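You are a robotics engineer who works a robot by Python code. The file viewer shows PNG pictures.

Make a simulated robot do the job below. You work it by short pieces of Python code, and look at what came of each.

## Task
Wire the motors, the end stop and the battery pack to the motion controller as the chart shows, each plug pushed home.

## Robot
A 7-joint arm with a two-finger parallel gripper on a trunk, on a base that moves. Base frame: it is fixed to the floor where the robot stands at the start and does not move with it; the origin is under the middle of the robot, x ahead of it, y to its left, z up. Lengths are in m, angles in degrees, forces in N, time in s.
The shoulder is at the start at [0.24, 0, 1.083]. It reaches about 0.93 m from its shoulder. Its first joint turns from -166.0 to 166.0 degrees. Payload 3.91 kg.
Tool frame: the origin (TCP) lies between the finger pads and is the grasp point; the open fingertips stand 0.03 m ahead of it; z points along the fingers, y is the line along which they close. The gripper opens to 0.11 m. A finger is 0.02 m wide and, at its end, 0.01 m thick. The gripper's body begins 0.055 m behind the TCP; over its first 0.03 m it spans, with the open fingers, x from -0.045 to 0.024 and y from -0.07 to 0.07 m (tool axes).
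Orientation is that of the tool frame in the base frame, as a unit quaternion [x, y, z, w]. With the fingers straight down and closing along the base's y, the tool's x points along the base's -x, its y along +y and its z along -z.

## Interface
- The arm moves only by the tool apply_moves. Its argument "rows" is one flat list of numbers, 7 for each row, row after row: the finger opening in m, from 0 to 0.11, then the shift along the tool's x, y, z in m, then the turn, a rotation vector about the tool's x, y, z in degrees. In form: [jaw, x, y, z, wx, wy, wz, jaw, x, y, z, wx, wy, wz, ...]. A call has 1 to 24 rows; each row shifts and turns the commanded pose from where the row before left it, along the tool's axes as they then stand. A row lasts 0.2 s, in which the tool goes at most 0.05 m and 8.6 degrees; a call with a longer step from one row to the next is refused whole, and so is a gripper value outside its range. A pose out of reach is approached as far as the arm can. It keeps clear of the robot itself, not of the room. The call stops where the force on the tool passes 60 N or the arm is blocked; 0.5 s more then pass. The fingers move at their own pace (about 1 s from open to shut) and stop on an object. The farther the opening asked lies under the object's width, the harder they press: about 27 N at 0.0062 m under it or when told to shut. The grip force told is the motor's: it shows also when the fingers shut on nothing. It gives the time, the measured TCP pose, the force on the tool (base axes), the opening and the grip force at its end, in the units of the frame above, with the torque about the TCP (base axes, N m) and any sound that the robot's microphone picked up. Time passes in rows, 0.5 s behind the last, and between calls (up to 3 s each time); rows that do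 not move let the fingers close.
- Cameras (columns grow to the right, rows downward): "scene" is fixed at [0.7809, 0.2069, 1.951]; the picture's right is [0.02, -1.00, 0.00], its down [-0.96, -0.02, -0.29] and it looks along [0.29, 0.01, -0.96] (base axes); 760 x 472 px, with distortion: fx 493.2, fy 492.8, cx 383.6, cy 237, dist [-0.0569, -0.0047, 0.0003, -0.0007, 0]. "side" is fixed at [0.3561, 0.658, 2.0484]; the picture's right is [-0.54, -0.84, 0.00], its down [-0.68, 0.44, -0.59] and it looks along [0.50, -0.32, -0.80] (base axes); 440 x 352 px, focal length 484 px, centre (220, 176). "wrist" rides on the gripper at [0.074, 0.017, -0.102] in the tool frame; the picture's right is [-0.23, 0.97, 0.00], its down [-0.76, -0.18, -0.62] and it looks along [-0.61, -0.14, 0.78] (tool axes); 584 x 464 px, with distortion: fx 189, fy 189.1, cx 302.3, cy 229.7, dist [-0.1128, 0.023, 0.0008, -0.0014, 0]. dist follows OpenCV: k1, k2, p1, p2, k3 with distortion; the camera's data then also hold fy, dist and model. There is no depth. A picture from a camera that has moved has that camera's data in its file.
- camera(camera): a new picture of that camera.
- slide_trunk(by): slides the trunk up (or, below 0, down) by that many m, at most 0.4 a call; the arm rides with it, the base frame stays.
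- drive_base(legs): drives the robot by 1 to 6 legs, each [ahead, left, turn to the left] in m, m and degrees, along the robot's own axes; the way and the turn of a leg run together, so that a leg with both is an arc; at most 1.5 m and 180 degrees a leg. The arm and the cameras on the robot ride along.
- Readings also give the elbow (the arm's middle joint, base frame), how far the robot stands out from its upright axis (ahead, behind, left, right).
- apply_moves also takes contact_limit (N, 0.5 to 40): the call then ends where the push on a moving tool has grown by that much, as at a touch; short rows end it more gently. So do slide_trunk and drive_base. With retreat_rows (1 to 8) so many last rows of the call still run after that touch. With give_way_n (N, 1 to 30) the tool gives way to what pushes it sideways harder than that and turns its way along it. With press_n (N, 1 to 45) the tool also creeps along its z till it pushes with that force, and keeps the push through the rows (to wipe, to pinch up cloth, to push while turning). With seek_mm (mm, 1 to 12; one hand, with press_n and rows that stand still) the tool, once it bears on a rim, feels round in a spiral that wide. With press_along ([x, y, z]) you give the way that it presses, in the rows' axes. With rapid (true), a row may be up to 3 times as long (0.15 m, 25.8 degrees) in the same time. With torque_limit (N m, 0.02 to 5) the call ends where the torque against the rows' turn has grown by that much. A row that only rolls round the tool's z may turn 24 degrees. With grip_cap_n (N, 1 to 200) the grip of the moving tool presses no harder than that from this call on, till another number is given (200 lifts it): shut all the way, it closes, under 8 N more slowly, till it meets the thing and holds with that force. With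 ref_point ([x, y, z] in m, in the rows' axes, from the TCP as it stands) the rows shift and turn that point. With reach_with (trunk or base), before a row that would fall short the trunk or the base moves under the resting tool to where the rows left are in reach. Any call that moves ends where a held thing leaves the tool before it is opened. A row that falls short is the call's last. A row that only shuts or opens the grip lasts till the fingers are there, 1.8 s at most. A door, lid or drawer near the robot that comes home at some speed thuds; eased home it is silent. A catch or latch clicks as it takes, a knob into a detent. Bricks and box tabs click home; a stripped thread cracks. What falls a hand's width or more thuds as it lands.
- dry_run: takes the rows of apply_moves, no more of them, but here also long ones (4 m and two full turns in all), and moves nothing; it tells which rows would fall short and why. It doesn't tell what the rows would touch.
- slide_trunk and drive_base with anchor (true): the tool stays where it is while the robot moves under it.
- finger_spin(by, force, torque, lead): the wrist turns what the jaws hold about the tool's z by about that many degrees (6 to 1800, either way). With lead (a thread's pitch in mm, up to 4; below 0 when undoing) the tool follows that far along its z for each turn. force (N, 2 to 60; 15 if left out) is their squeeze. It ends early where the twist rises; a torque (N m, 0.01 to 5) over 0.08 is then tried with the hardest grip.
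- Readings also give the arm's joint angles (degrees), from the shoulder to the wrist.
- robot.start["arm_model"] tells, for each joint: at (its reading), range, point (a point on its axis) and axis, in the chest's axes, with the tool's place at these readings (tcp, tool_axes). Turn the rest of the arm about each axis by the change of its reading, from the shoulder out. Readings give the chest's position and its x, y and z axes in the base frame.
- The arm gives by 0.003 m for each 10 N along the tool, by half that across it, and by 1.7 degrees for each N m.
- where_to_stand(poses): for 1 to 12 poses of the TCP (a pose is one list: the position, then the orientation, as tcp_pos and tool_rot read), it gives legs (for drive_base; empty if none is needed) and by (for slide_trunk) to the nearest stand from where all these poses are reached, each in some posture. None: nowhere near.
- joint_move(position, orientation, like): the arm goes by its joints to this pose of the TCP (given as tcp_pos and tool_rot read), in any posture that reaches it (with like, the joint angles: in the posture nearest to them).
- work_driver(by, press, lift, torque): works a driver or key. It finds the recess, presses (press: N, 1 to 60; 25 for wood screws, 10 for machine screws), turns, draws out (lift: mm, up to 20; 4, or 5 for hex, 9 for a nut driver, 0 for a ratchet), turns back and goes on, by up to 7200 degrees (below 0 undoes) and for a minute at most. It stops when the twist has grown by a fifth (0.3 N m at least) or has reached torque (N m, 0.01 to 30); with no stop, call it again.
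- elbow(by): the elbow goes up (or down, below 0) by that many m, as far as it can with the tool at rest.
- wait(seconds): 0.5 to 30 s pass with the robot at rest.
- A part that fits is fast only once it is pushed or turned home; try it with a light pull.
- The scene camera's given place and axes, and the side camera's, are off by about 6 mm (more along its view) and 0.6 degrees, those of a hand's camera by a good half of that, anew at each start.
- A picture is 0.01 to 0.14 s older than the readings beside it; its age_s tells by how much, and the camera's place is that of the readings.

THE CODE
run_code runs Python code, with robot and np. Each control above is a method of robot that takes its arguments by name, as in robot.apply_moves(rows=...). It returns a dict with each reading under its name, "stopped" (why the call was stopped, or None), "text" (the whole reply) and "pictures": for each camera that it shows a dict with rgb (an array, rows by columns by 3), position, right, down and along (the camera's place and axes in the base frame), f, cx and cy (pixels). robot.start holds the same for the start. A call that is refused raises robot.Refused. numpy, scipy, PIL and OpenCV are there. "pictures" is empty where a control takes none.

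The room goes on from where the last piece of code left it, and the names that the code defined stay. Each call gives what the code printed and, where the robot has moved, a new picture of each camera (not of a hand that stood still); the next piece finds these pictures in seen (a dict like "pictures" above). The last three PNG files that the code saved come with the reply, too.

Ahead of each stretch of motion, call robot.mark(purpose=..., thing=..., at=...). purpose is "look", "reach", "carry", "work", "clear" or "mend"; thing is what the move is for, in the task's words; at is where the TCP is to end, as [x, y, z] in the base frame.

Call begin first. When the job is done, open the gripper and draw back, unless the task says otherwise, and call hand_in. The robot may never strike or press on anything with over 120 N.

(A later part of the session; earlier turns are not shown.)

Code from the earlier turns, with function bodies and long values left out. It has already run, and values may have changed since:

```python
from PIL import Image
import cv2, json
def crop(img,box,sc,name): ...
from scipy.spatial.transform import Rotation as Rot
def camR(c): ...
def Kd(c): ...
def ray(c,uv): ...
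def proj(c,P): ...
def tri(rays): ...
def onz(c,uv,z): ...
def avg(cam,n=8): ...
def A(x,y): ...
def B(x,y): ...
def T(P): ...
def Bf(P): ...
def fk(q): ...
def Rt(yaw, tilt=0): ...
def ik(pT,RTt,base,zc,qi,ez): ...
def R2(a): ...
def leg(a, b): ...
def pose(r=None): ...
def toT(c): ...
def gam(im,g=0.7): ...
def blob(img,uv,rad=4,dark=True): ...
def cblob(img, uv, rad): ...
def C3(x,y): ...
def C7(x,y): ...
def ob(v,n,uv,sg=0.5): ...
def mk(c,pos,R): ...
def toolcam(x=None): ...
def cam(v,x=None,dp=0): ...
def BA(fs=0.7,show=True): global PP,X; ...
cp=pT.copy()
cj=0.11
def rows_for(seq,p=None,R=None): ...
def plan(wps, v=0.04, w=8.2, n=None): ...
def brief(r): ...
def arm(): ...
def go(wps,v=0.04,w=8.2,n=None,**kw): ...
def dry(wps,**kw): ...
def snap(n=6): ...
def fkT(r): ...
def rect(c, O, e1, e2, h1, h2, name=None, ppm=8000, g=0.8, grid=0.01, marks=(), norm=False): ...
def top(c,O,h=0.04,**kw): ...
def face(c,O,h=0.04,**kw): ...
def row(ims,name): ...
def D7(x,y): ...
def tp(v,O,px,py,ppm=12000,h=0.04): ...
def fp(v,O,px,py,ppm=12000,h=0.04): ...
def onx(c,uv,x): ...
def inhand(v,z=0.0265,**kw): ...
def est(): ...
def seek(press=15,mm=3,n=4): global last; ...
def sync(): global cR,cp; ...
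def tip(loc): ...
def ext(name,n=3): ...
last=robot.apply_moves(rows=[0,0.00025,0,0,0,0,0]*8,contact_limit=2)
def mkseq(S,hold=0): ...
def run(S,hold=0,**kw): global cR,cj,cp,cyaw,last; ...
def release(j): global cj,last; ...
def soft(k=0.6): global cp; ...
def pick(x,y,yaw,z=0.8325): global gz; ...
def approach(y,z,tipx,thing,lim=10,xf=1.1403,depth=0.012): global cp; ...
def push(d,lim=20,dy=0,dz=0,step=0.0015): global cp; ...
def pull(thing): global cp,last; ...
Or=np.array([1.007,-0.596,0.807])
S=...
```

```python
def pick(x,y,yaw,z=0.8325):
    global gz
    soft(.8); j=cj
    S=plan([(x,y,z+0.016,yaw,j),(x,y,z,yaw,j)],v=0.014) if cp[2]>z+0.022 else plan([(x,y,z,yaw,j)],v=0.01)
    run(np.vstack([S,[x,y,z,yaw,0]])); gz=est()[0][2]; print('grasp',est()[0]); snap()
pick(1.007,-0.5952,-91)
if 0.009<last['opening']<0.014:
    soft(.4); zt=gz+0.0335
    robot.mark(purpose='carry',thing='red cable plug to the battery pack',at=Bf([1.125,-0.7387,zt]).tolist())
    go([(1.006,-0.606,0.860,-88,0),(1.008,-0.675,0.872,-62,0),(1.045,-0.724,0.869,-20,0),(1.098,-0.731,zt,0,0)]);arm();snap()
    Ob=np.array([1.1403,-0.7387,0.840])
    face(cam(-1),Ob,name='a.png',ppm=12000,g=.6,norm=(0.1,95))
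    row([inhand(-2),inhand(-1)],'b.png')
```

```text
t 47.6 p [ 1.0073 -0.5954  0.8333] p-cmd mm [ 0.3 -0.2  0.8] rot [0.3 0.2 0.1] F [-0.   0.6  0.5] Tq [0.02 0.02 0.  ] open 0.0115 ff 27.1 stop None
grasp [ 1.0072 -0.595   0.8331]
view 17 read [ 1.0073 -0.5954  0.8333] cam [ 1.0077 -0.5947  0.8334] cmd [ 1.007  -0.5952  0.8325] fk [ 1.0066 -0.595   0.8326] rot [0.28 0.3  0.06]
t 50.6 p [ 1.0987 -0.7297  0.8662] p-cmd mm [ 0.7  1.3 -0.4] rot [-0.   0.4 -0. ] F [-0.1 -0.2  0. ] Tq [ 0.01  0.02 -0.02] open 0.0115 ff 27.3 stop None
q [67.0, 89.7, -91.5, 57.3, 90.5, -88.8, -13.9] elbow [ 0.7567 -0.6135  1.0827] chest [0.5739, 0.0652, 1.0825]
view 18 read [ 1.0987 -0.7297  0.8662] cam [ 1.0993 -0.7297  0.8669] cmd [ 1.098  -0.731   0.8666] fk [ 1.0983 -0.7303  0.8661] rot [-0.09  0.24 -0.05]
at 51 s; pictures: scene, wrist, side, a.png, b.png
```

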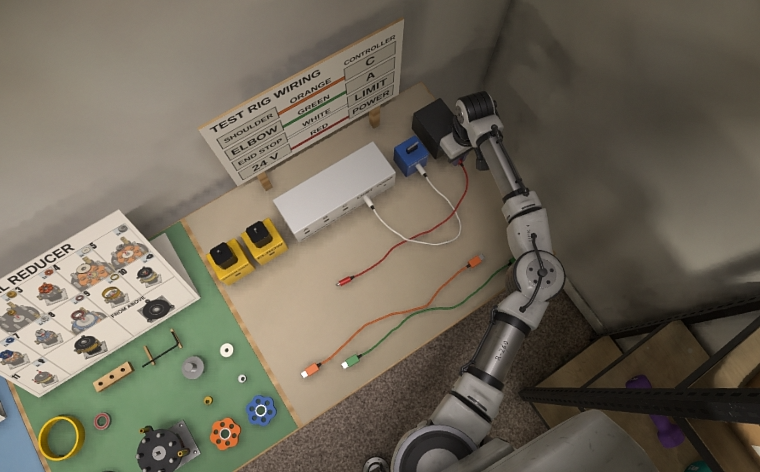

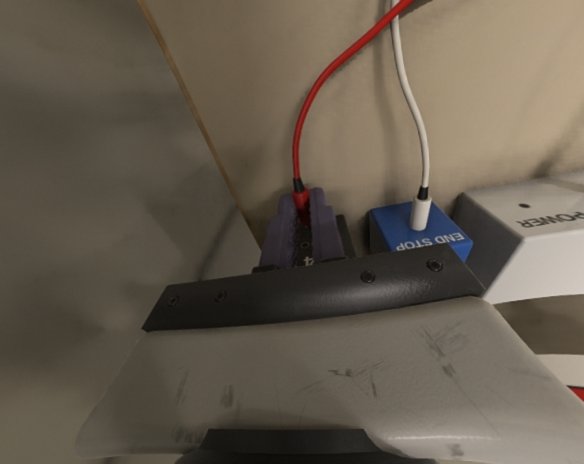

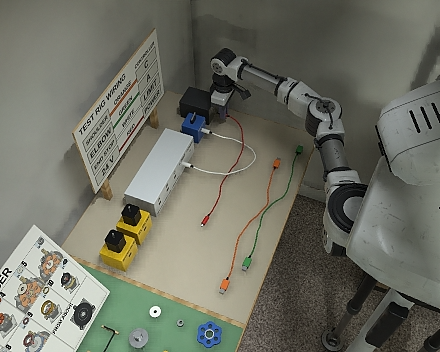

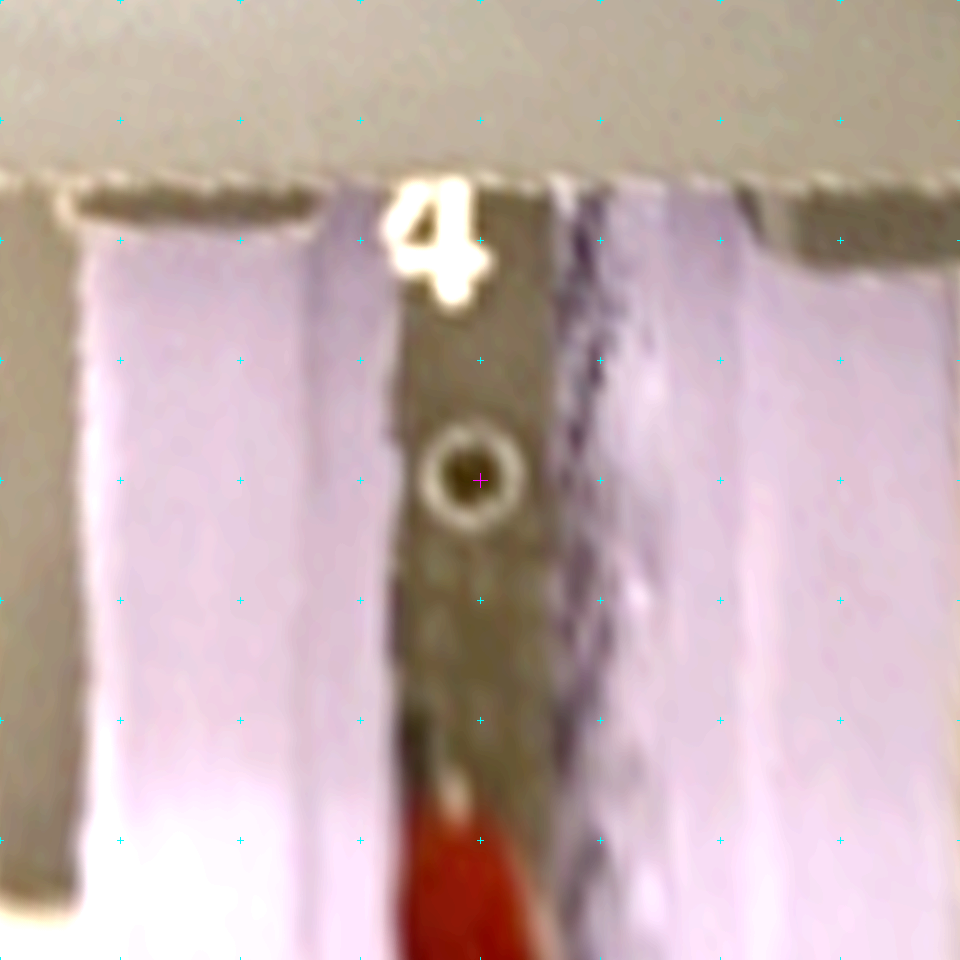

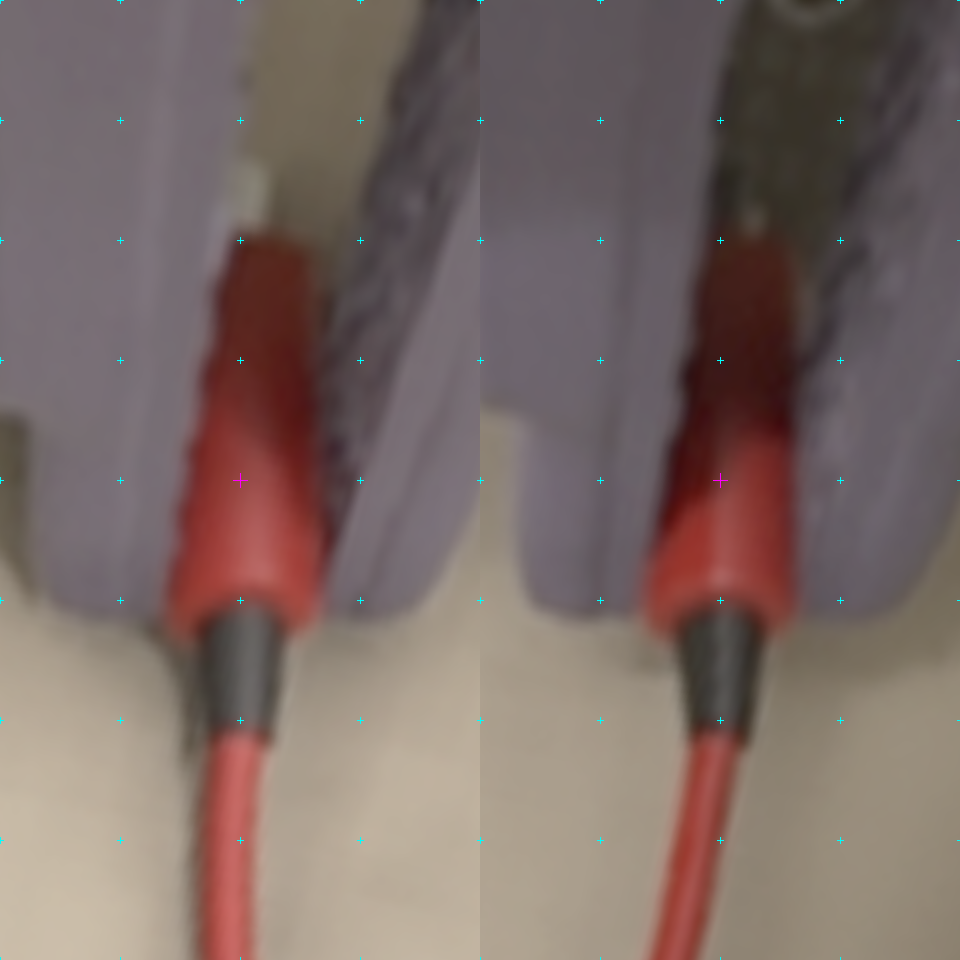

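```python
approach(-0.738,0.8667,0.0258,'red cable plug into the battery pack',lim=16,xf=1.141,depth=0.009)
snap(); row([inhand(-2),inhand(-1)],'a.png')
```

```text
t 51.6 p [ 1.1087 -0.738   0.8664] p-cmd mm [-0.5 -0.  -0.3] rot [-0.   0.4 -0. ] F [ 0.5  0.5 -0.7] Tq [-0.    0.01 -0.02] open 0.0115 ff 27.0 stop None
pre [ 1.109  -0.7377  0.8666]
t 54.2 p [ 1.1257 -0.7385  0.8663] p-cmd mm [-3.3 -0.5 -0.4] rot [ 0.3  1.  -0. ] F [-11.9   4.1  -0.4] Tq [0.11 0.29 0.06] open 0.0121 ff 27.0 stop None
   > heard: snap
est [ 1.125  -0.7379  0.8665] depth mm 9.8
view 19 read [ 1.1257 -0.7385  0.8663] cam [ 1.125  -0.7378  0.8659] cmd [ 1.129  -0.738   0.8667] fk [ 1.1244 -0.7374  0.8671] rot [ 0.36  0.91 -0.07]
at 54 s; pictures: scene, wrist, side, a.png
```

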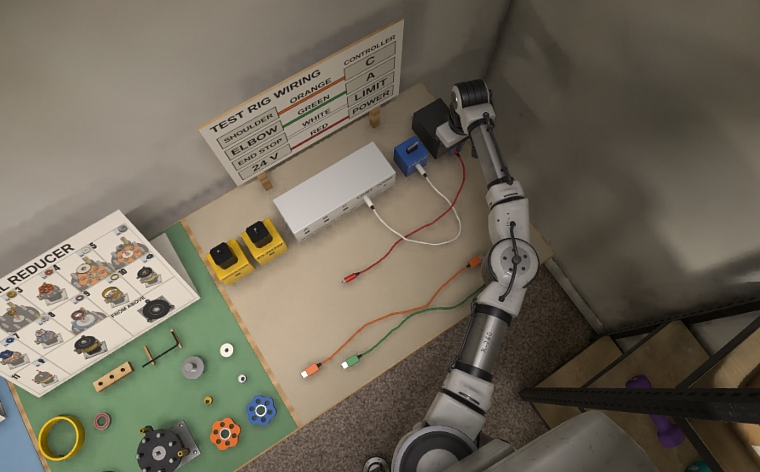

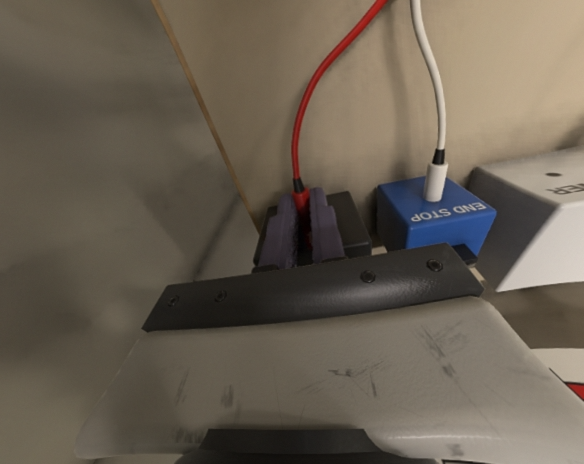

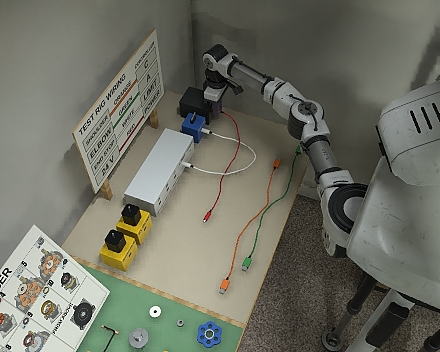

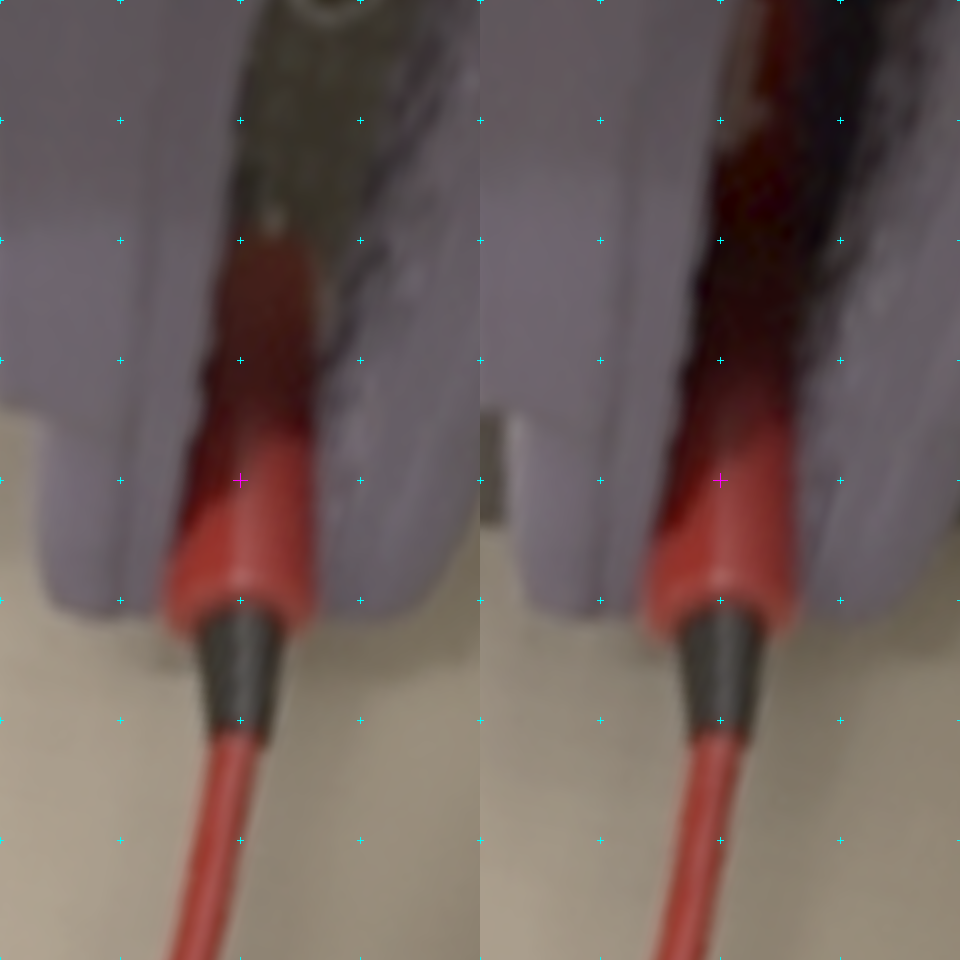

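```python
def pull(thing):
    global last,cp
    robot.mark(purpose='work',thing=thing+': light pull',at=last['tcp_pos'])
    a=T(last['tcp_pos']); F=T(last['force']); f0=max(-F[0],0)
    rows=([0,f0*0.00022,float(np.clip(F[1],-5,5))*0.00012,0,0,0,0] if f0>2 else [])+[0,0.0005,0,0,0,0,0]*5
    last=robot.apply_moves(rows=rows,contact_limit=float(2.5+f0)); brief(last)
    d=T(last['tcp_pos'])-a; print('pulled mm',np.round(d*1e3,1)); return d[0]
d=pull('red cable plug in the battery pack')
sc=ext('scene');sd=ext('side')
Or=onz(sc,cblob(sc['rgb'],(350,278),12),0.807);print(Or)
row([top(sc,Or),top(sd,Or)],'a.png')
```

```text
t 55.7 p [ 1.1254 -0.7382  0.866 ] p-cmd mm [-3.6 -0.2 -0.7] rot [-0.3  0.3 -0.1] F [ 1.6 -3.  -3.1] Tq [-0.05  0.01 -0.08] open 0.0121 ff 27.2 stop None
pulled mm [-0.3  0.3 -0.3]
[ 0.9981 -0.3526  0.807 ]
at 56 s; pictures: scene, wrist, side, a.png
```

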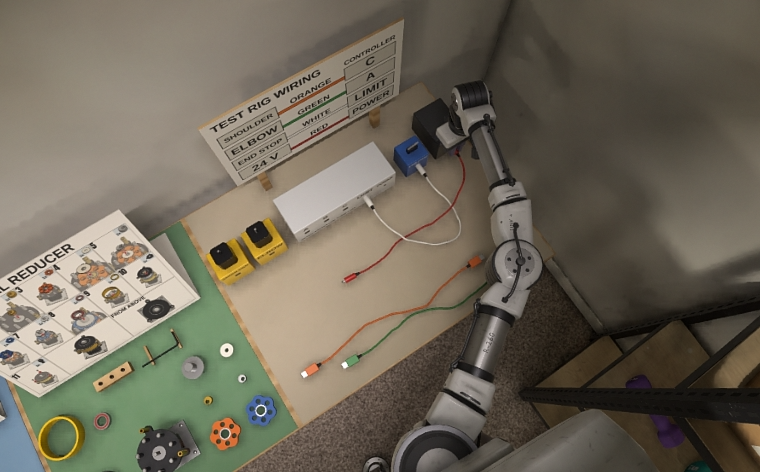

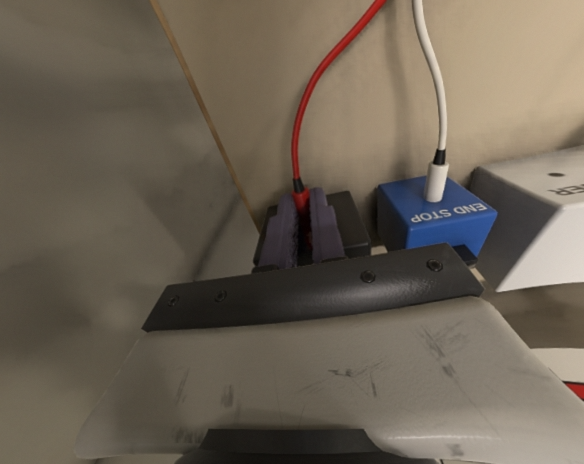

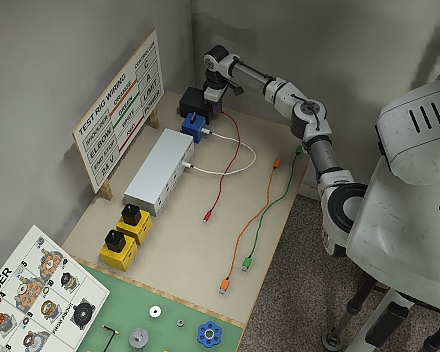

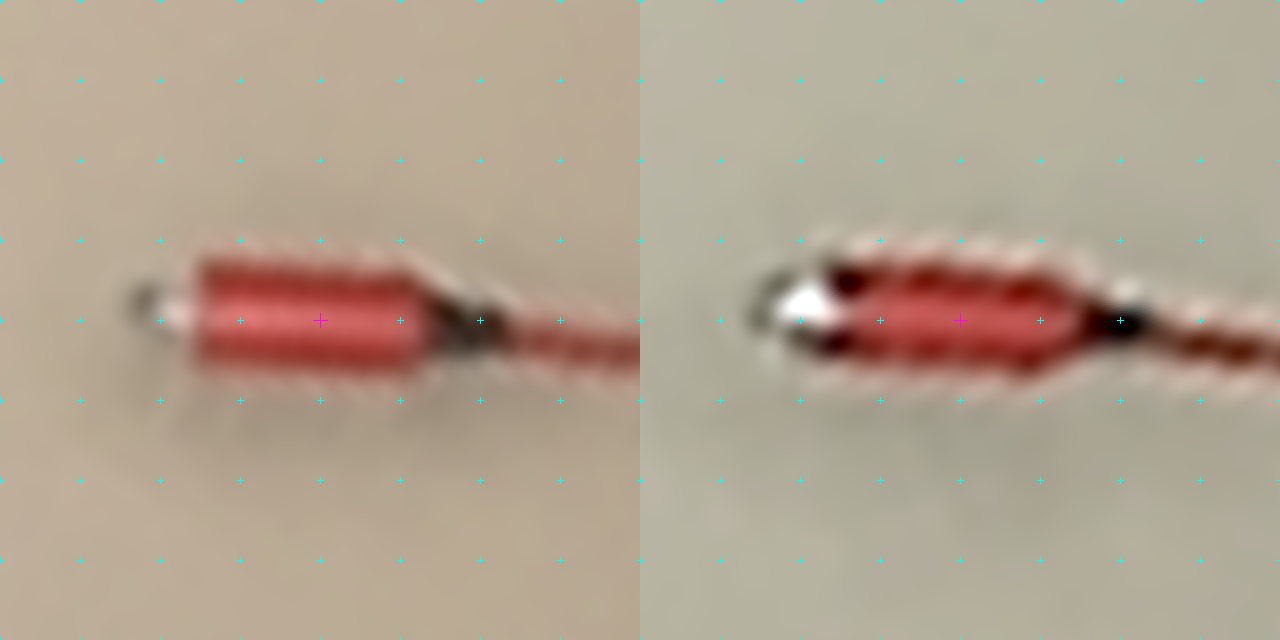

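```python
robot.mark(purpose='clear',thing='red cable plug in the battery pack',at=Bf([1.119,-0.737,0.893]).tolist())
release(0.028); snap()
robot.mark(purpose='reach',thing='red cable plug for POWER',at=Bf([0.998,-0.3535,0.833]).tolist())
S=plan([(1.119,-0.737,0.893,0,.028),(1.05,-0.52,0.90,45,.030),(0.998,-0.3535,0.860,86,.030),(0.998,-0.3535,0.844,86,.030)])
run(S,hold=1);arm();snap()
row([top(cam(-1),Or,ppm=12000),inhand(-2)],'a.png')
```

```text
t 56.4 p [ 1.1251 -0.7377  0.8672] p-cmd mm [-4.   0.3  0.5] rot [-0.2  0.3 -0.3] F [-0.7  0.5  0.6] Tq [ 0.01  0.02 -0.01] open 0.0276 ff 0.1 stop None
   > mean force: [1.98, -0.8, -1.41]
sync [ 1.1246 -0.7368  0.8675]
view 20 read [ 1.1251 -0.7377  0.8672] cam [ 1.1241 -0.7355  0.8674] cmd [ 1.1246 -0.7368  0.8675] fk [ 1.1247 -0.7371  0.8677] rot [0. 0. 0.]
t 59.4 p [ 0.994  -0.3543  0.8431] p-cmd mm [-4.  -0.8 -0.9] rot [0.1 0.  0.2] F [ 0.   0.7 -0.8] Tq [-0.03 -0.02  0.02] open 0.0308 ff 0.1 stop None
q [69.1, 89.4, -94.8, 124.9, 86.9, -86.3, -34.4] elbow [ 0.7457 -0.6159  1.0748] chest [0.5745, 0.0645, 1.079]
view 21 read [ 0.994  -0.3543  0.8431] cam [ 0.9959 -0.3554  0.8432] cmd [ 0.998  -0.3535  0.844 ] fk [ 0.9958 -0.355   0.8427] rot [0.24 0.01 0.12]
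at 59 s; pictures: scene, wrist, side, a.png
```

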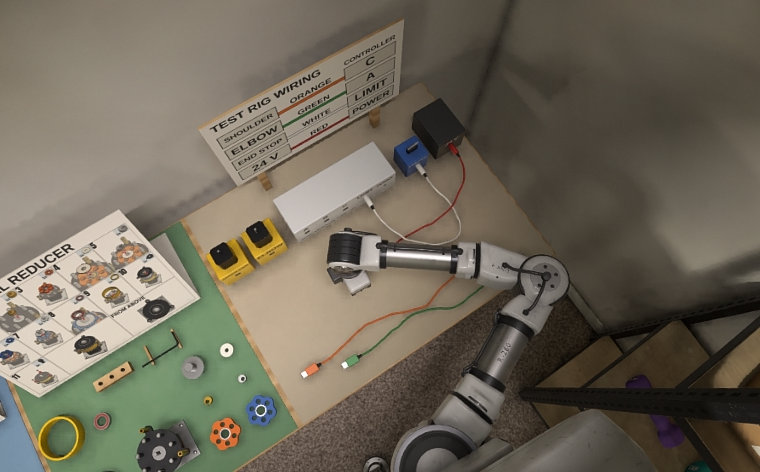

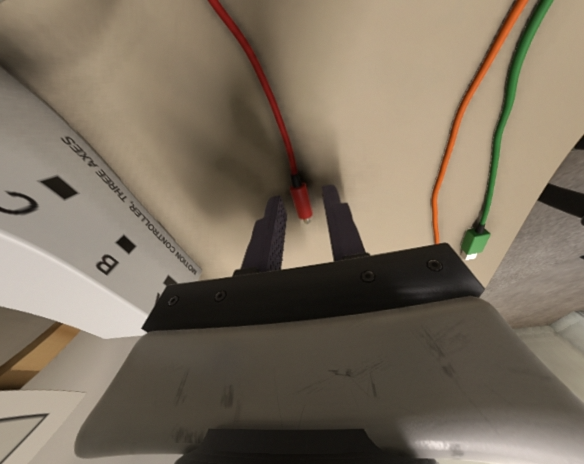

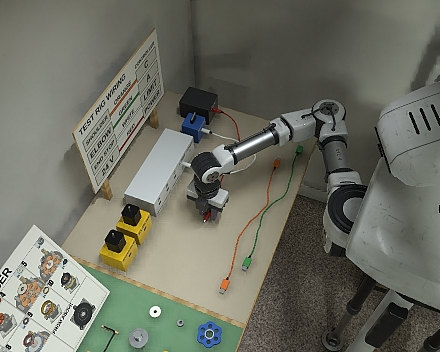

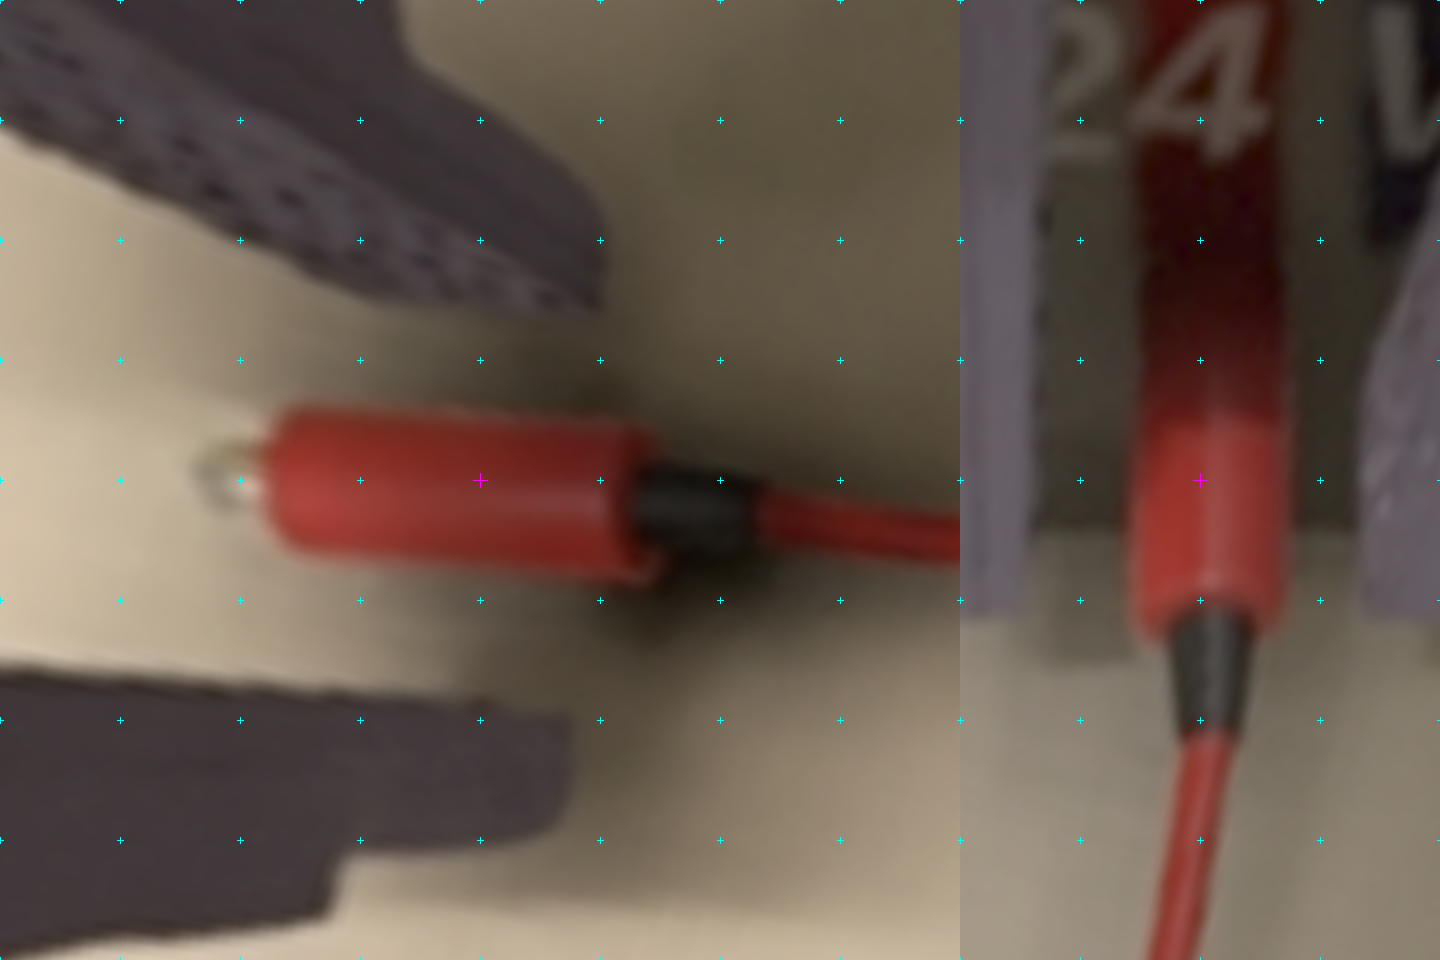

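```python
pick(0.9972,-0.3534,86.5)
if 0.009<last['opening']<0.014:
    soft(.4); zt=gz+0.0335
    robot.mark(purpose='carry',thing='red cable plug to POWER',at=Bf([1.125,-0.541,zt]).tolist())
    go([(0.993,-0.360,0.860,77,0),(1.0,-0.43,0.882,40,0),(1.04,-0.51,0.886,8,0),(1.08,-0.532,0.875,0,0),(1.098,-0.534,zt,0,0)]);arm();snap()
    Ob=np.array([1.1403,-0.541,0.840])
    face(cam(-1),Ob,name='a.png',ppm=12000,g=.7)
    row([inhand(-2),inhand(-1)],'b.png')
```

```text
t 61.0 p [ 0.9979 -0.3531  0.8345] p-cmd mm [0.7 0.3 2. ] rot [ 0.2 -0.1  0.1] F [-0.5 -0.7  0. ] Tq [ 0.02 -0.02  0.  ] open 0.0119 ff 27.5 stop None
grasp [ 0.9979 -0.353   0.8341]
view 22 read [ 0.9979 -0.3531  0.8345] cam [ 0.9984 -0.3526  0.8335] cmd [ 0.9972 -0.3534  0.8325] fk [ 0.9975 -0.3534  0.8342] rot [0.25 0.05 0.06]
t 64.1 p [ 1.0988 -0.535   0.8697] p-cmd mm [ 0.8 -1.   2.1] rot [-0.   0.3  0.6] F [-0.4 -0.1 -0.7] Tq [0.   0.02 0.  ] open 0.0119 ff 26.9 stop None
q [69.0, 91.9, -92.3, 91.8, 91.9, -87.8, 18.0] elbow [ 0.7462 -0.6143  1.0884] chest [0.5741, 0.0655, 1.077]
view 23 read [ 1.0988 -0.535   0.8697] cam [ 1.0997 -0.5344  0.8672] cmd [ 1.098  -0.534   0.8676] fk [ 1.0984 -0.5334  0.8686] rot [-0.09  0.08  0.49]
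at 64 s; pictures: scene, wrist, side, a.png, b.png
```

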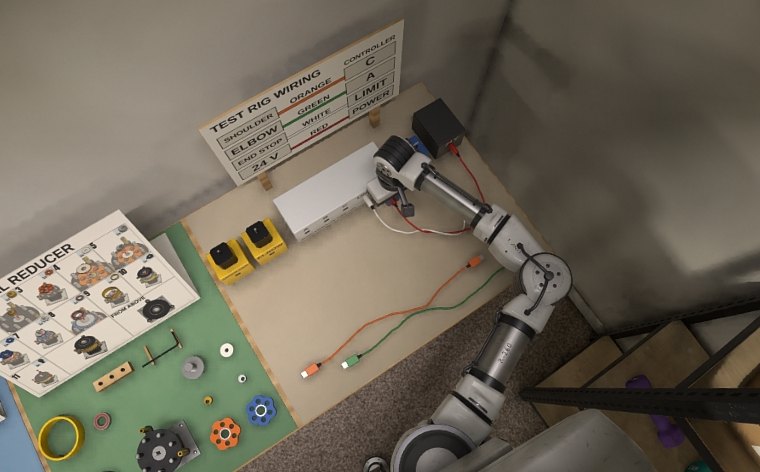

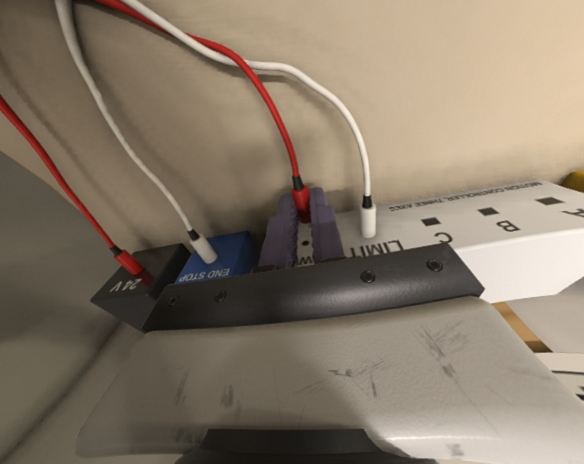

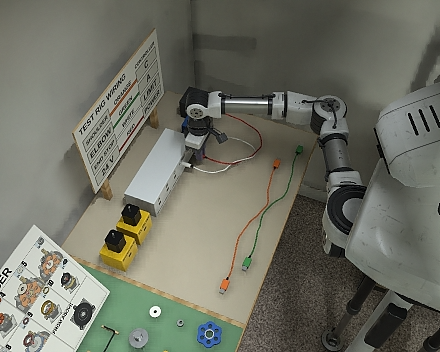

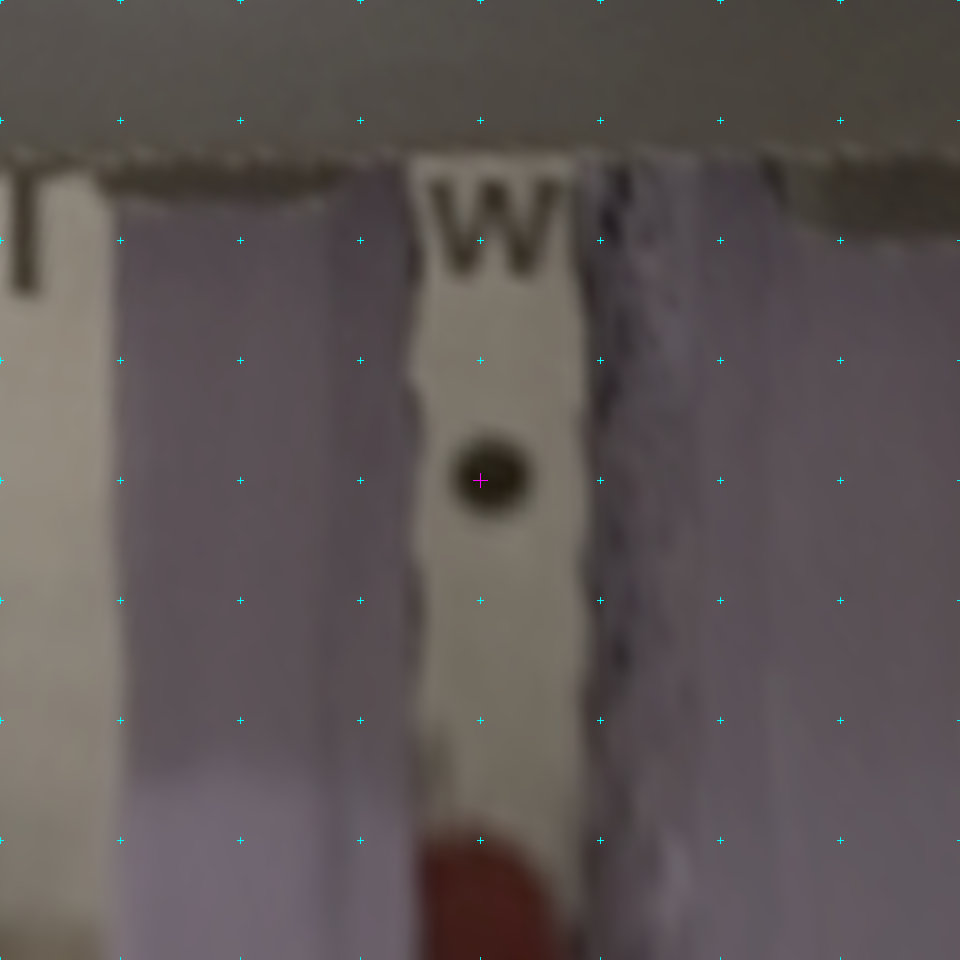

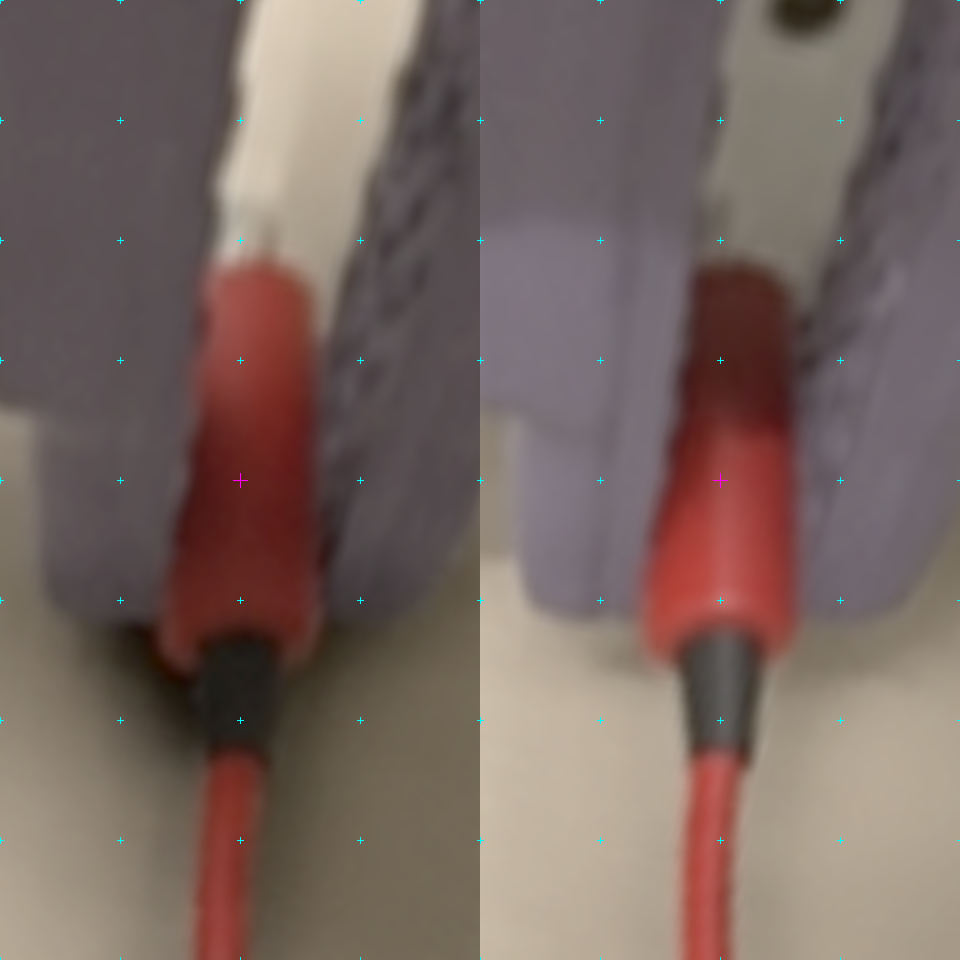

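```python
approach(-0.5417,0.8676,0.0243,'red cable plug into POWER',lim=16,xf=1.141,depth=0.009)
snapped='snap' in last['text']
snap(); row([inhand(-2),inhand(-1)],'a.png')
def pull(thing):
    global last,cp
    robot.mark(purpose='work',thing=thing+': light pull',at=last['tcp_pos'])
    a=T(last['tcp_pos']); F=T(last['force']); f0=max(-F[0],0)
    rows=([0,f0*0.00025,0,0,0,0,0] if f0>2 else [])+[0,0.0005,0,0,0,0,0]*5
    last=robot.apply_moves(rows=rows,contact_limit=float(2.5+f0)); brief(last)
    d=T(last['tcp_pos'])-a; print('pulled mm',np.round(d*1e3,1)); return d[0]
if snapped: pull('red cable plug in POWER')
```

```text
t 65.0 p [ 1.1114 -0.5424  0.8672] p-cmd mm [ 0.7 -0.7 -0.4] rot [-0.   0.3  0.2] F [-0.1  0.1 -0.2] Tq [ 0.01  0.01 -0.01] open 0.0119 ff 27.5 stop None
pre [ 1.1111 -0.5422  0.8677]
t 67.2 p [ 1.1267 -0.5417  0.8676] p-cmd mm [-2.2  0.   0. ] rot [0.3 0.9 0.1] F [-10.7   0.4   1.2] Tq [-0.01  0.25  0.05] open 0.0119 ff 26.8 stop None
   > heard: snap
est [ 1.1261 -0.5417  0.8678] depth mm 9.4
view 24 read [ 1.1267 -0.5417  0.8676] cam [ 1.1265 -0.5412  0.8677] cmd [ 1.129  -0.5417  0.8676] fk [ 1.125  -0.5422  0.8681] rot [0.21 0.81 0.12]
t 68.5 p [ 1.1263 -0.5416  0.8672] p-cmd mm [-2.7  0.1 -0.4] rot [ 0.1 -0.1  0.1] F [ 6.  -1.4  0. ] Tq [-0.02 -0.17 -0.02] open 0.0119 ff 26.9 stop None
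pulled mm [-0.4  0.1 -0.4]
at 69 s; pictures: scene, wrist, side, a.png
```

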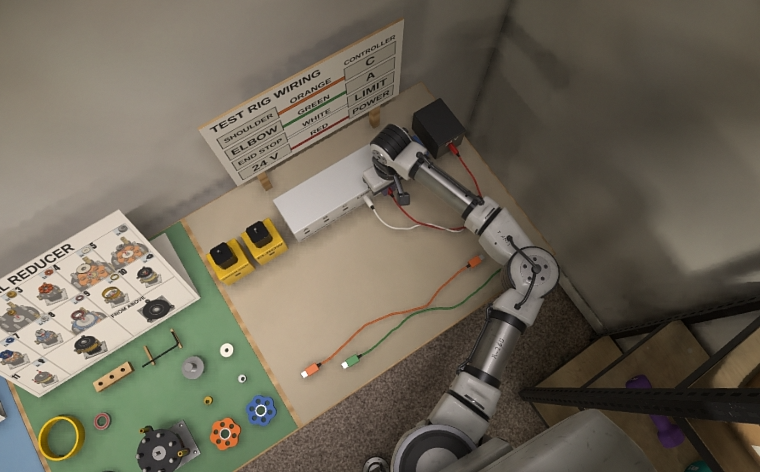

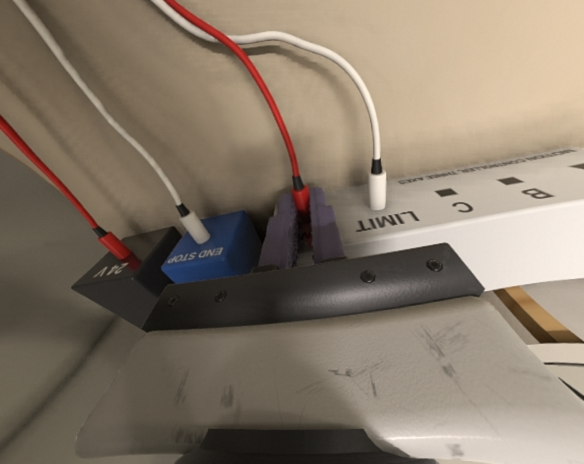

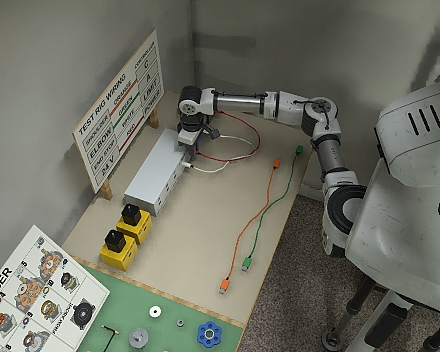

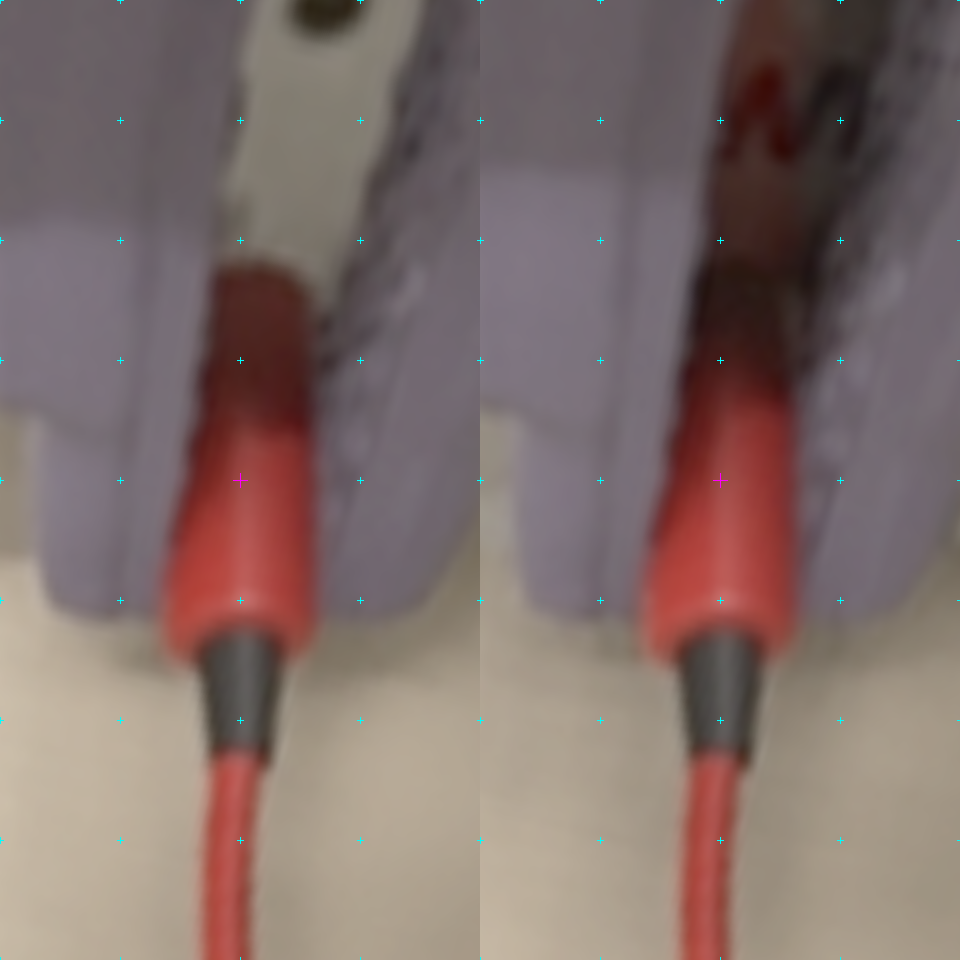

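```python
robot.mark(purpose='clear',thing='red cable plug in POWER',at=Bf([1.11,-0.535,0.90]).tolist())
release(0.028); snap(); cp[0]-=0.002
sc=ext('scene');sd=ext('side')
Oo=onz(sc,cblob(sc['rgb'],(311,369),12),0.808);print(Oo)
row([top(sc,Oo),top(sd,Oo),inhand(-1)[160:800]],'a.png')
run(plan([(1.121,-0.541,0.890,0,.028),(1.110,-0.535,0.903,0,.028)]),hold=1)
robot.mark(purpose='reach',thing='orange cable plug for the shoulder motor',at=Bf([Oo[0],Oo[1]-0.002,0.833]).tolist())
bx=last['robot x, y, heading']; b=(*T([bx[0],bx[1],0])[:2],bx[2]-34.7)
last=robot.drive_base(legs=[leg(b,(0.28,-0.15,b[2]))]); sync(); brief(last); arm(); print(last['robot x, y, heading'])
snap();
```

```text
t 69.7 p [ 1.1264 -0.5415  0.8671] p-cmd mm [-2.6  0.2 -0.5] rot [ 0.2 -0.4  0.1] F [ 0.1  0.4 -0.1] Tq [ 0.02 -0.    0.02] open 0.0277 ff 0.1 stop None
   > mean force: [0.45, -0.2, 0.15]
sync [ 1.1255 -0.5415  0.8673]
view 25 read [ 1.1264 -0.5415  0.8671] cam [ 1.1252 -0.5405  0.8678] cmd [ 1.1255 -0.5415  0.8673] fk [ 1.1251 -0.5426  0.8672] rot [0. 0. 0.]
[ 0.8676 -0.1685  0.808 ]
t 70.7 p [ 1.109  -0.535   0.9035] p-cmd mm [-1.   0.   0.5] rot [ 0.2  0.5 -0. ] F [ 0.5 -0.8  0.1] Tq [-0.01 -0.   -0.01] open 0.0277 ff 0.1 stop None
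sync [ 1.0171 -0.4264  0.903 ]
t 72.5 p [ 1.0167 -0.426   0.9035] p-cmd mm [-0.4  0.5  0.5] rot [ 0.1  0.1 -0. ] F [ 0.6 -0.3  0.2] Tq [-0.03 -0.02  0.  ] open 0.0277 ff 0.0 stop None
q [67.1, 93.2, -88.8, 88.6, 93.4, -91.8, 17.2] elbow [ 0.6677 -0.5003  1.1011] chest [0.4349, 0.1026, 1.0767]
[0.3116, 0.0309, 30.4]
view 26 read [ 1.0167 -0.426   0.9035] cam [ 1.0188 -0.4267  0.903 ] cmd [ 1.0171 -0.4264  0.903 ] fk [ 1.0159 -0.4266  0.9026] rot [0. 0. 0.]
at 72 s; pictures: scene, wrist, side, a.png
```

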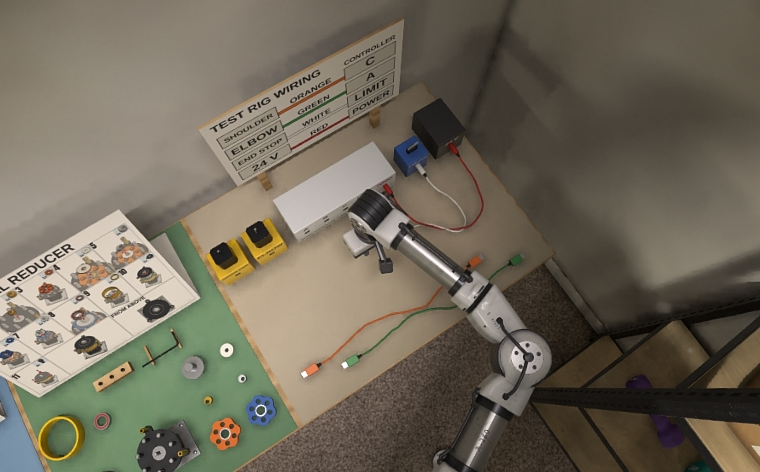

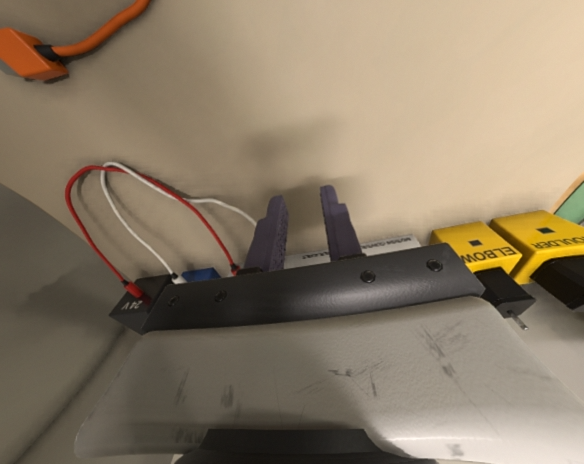

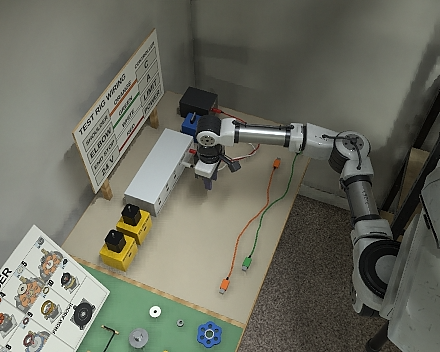

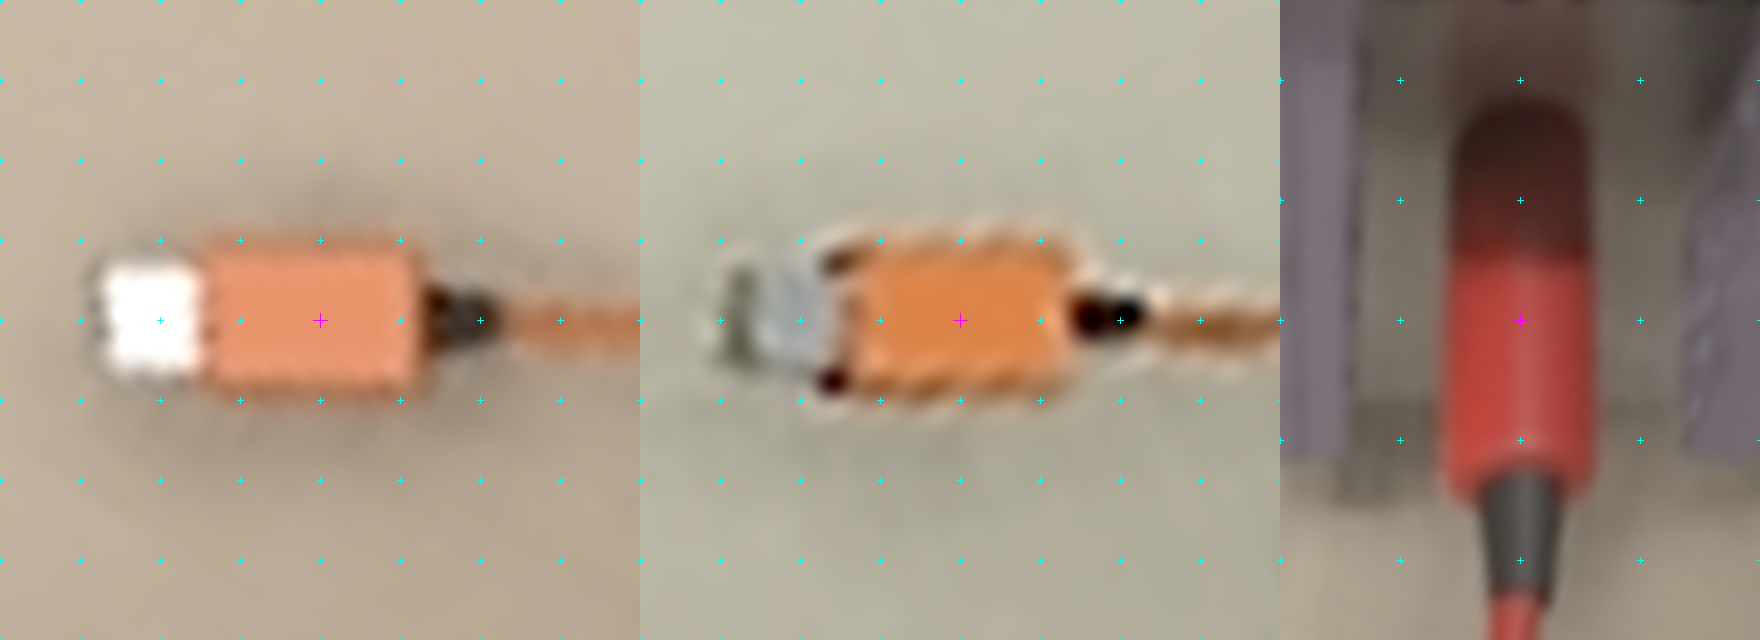

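```python
go([(0.885,-0.20,0.885,78,.038),(0.8677,-0.1695,0.860,90,.038),(0.8677,-0.1695,0.845,90,.038)]);arm();snap()
row([top(cam(-1),(Oo[0],Oo[1],0.8135),ppm=12000)],'a.png')
row([face(cam(26),(1.1403,-0.182,0.84),.09,ppm=5000),face(cam(0),(1.1403,-0.182,0.84),.09,ppm=5000)],'b.png')
def drawbox(c,cen,head,dims,sc=10,h=45,shell=(0.012,0.0125,0.0075)):
    u=proj(c,cen)[0]; x0,y0=int(u[0])-h,int(u[1])-h
    im=np.array(Image.fromarray(gam(c['rgb'],.7)).crop((x0,y0,x0+2*h,y0+2*h)).resize((2*h*sc,2*h*sc),Image.BICUBIC))
    Rz=Rot.from_euler('z',head,degrees=True).as_matrix()
    for cc,dd in ((np.array(cen),dims),(np.array(cen)+Rz@[dims[0]/2+shell[0]/2,0,0],shell)):
        Pn=np.array([[a,b,d] for a in(-1,1) for b in(-1,1) for d in(-1,1)]); uv=(proj(c,cc+(Pn*np.array(dd)/2)@Rz.T)-[x0,y0]+.5)*sc
        for i in range(8):
            for j in range(i):
                if (Pn[i]!=Pn[j]).sum()==1: cv2.line(im,tuple(map(int,uv[i])),tuple(map(int,uv[j])),(0,255,255),1)
    return im
row([drawbox(cam(v),(0.8684,-0.6208,0.807),-90,(0.028,0.019,0.013),sc=6,h=50) for v in (1,2,16)],'c.png')
```

```text
t 76.1 p [ 0.8669 -0.1699  0.8451] p-cmd mm [-0.8 -0.4  0.1] rot [-0.2  0.1 -0.1] F [-0.2  0.  -0.7] Tq [-0.04  0.    0.02] open 0.0367 ff 0.0 stop None
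q [62.1, 88.7, -94.0, 133.0, 86.3, -88.1, -23.2] elbow [ 0.6943 -0.4877  1.0651] chest [0.4351, 0.1039, 1.0752]
view 27 read [ 0.8669 -0.1699  0.8451] cam [ 0.8665 -0.1697  0.8452] cmd [ 0.8677 -0.1695  0.845 ] fk [ 0.8673 -0.1694  0.8445] rot [-0.21  0.11 -0.19]
at 76 s; pictures: scene, wrist, side, a.png, b.png, c.png
```

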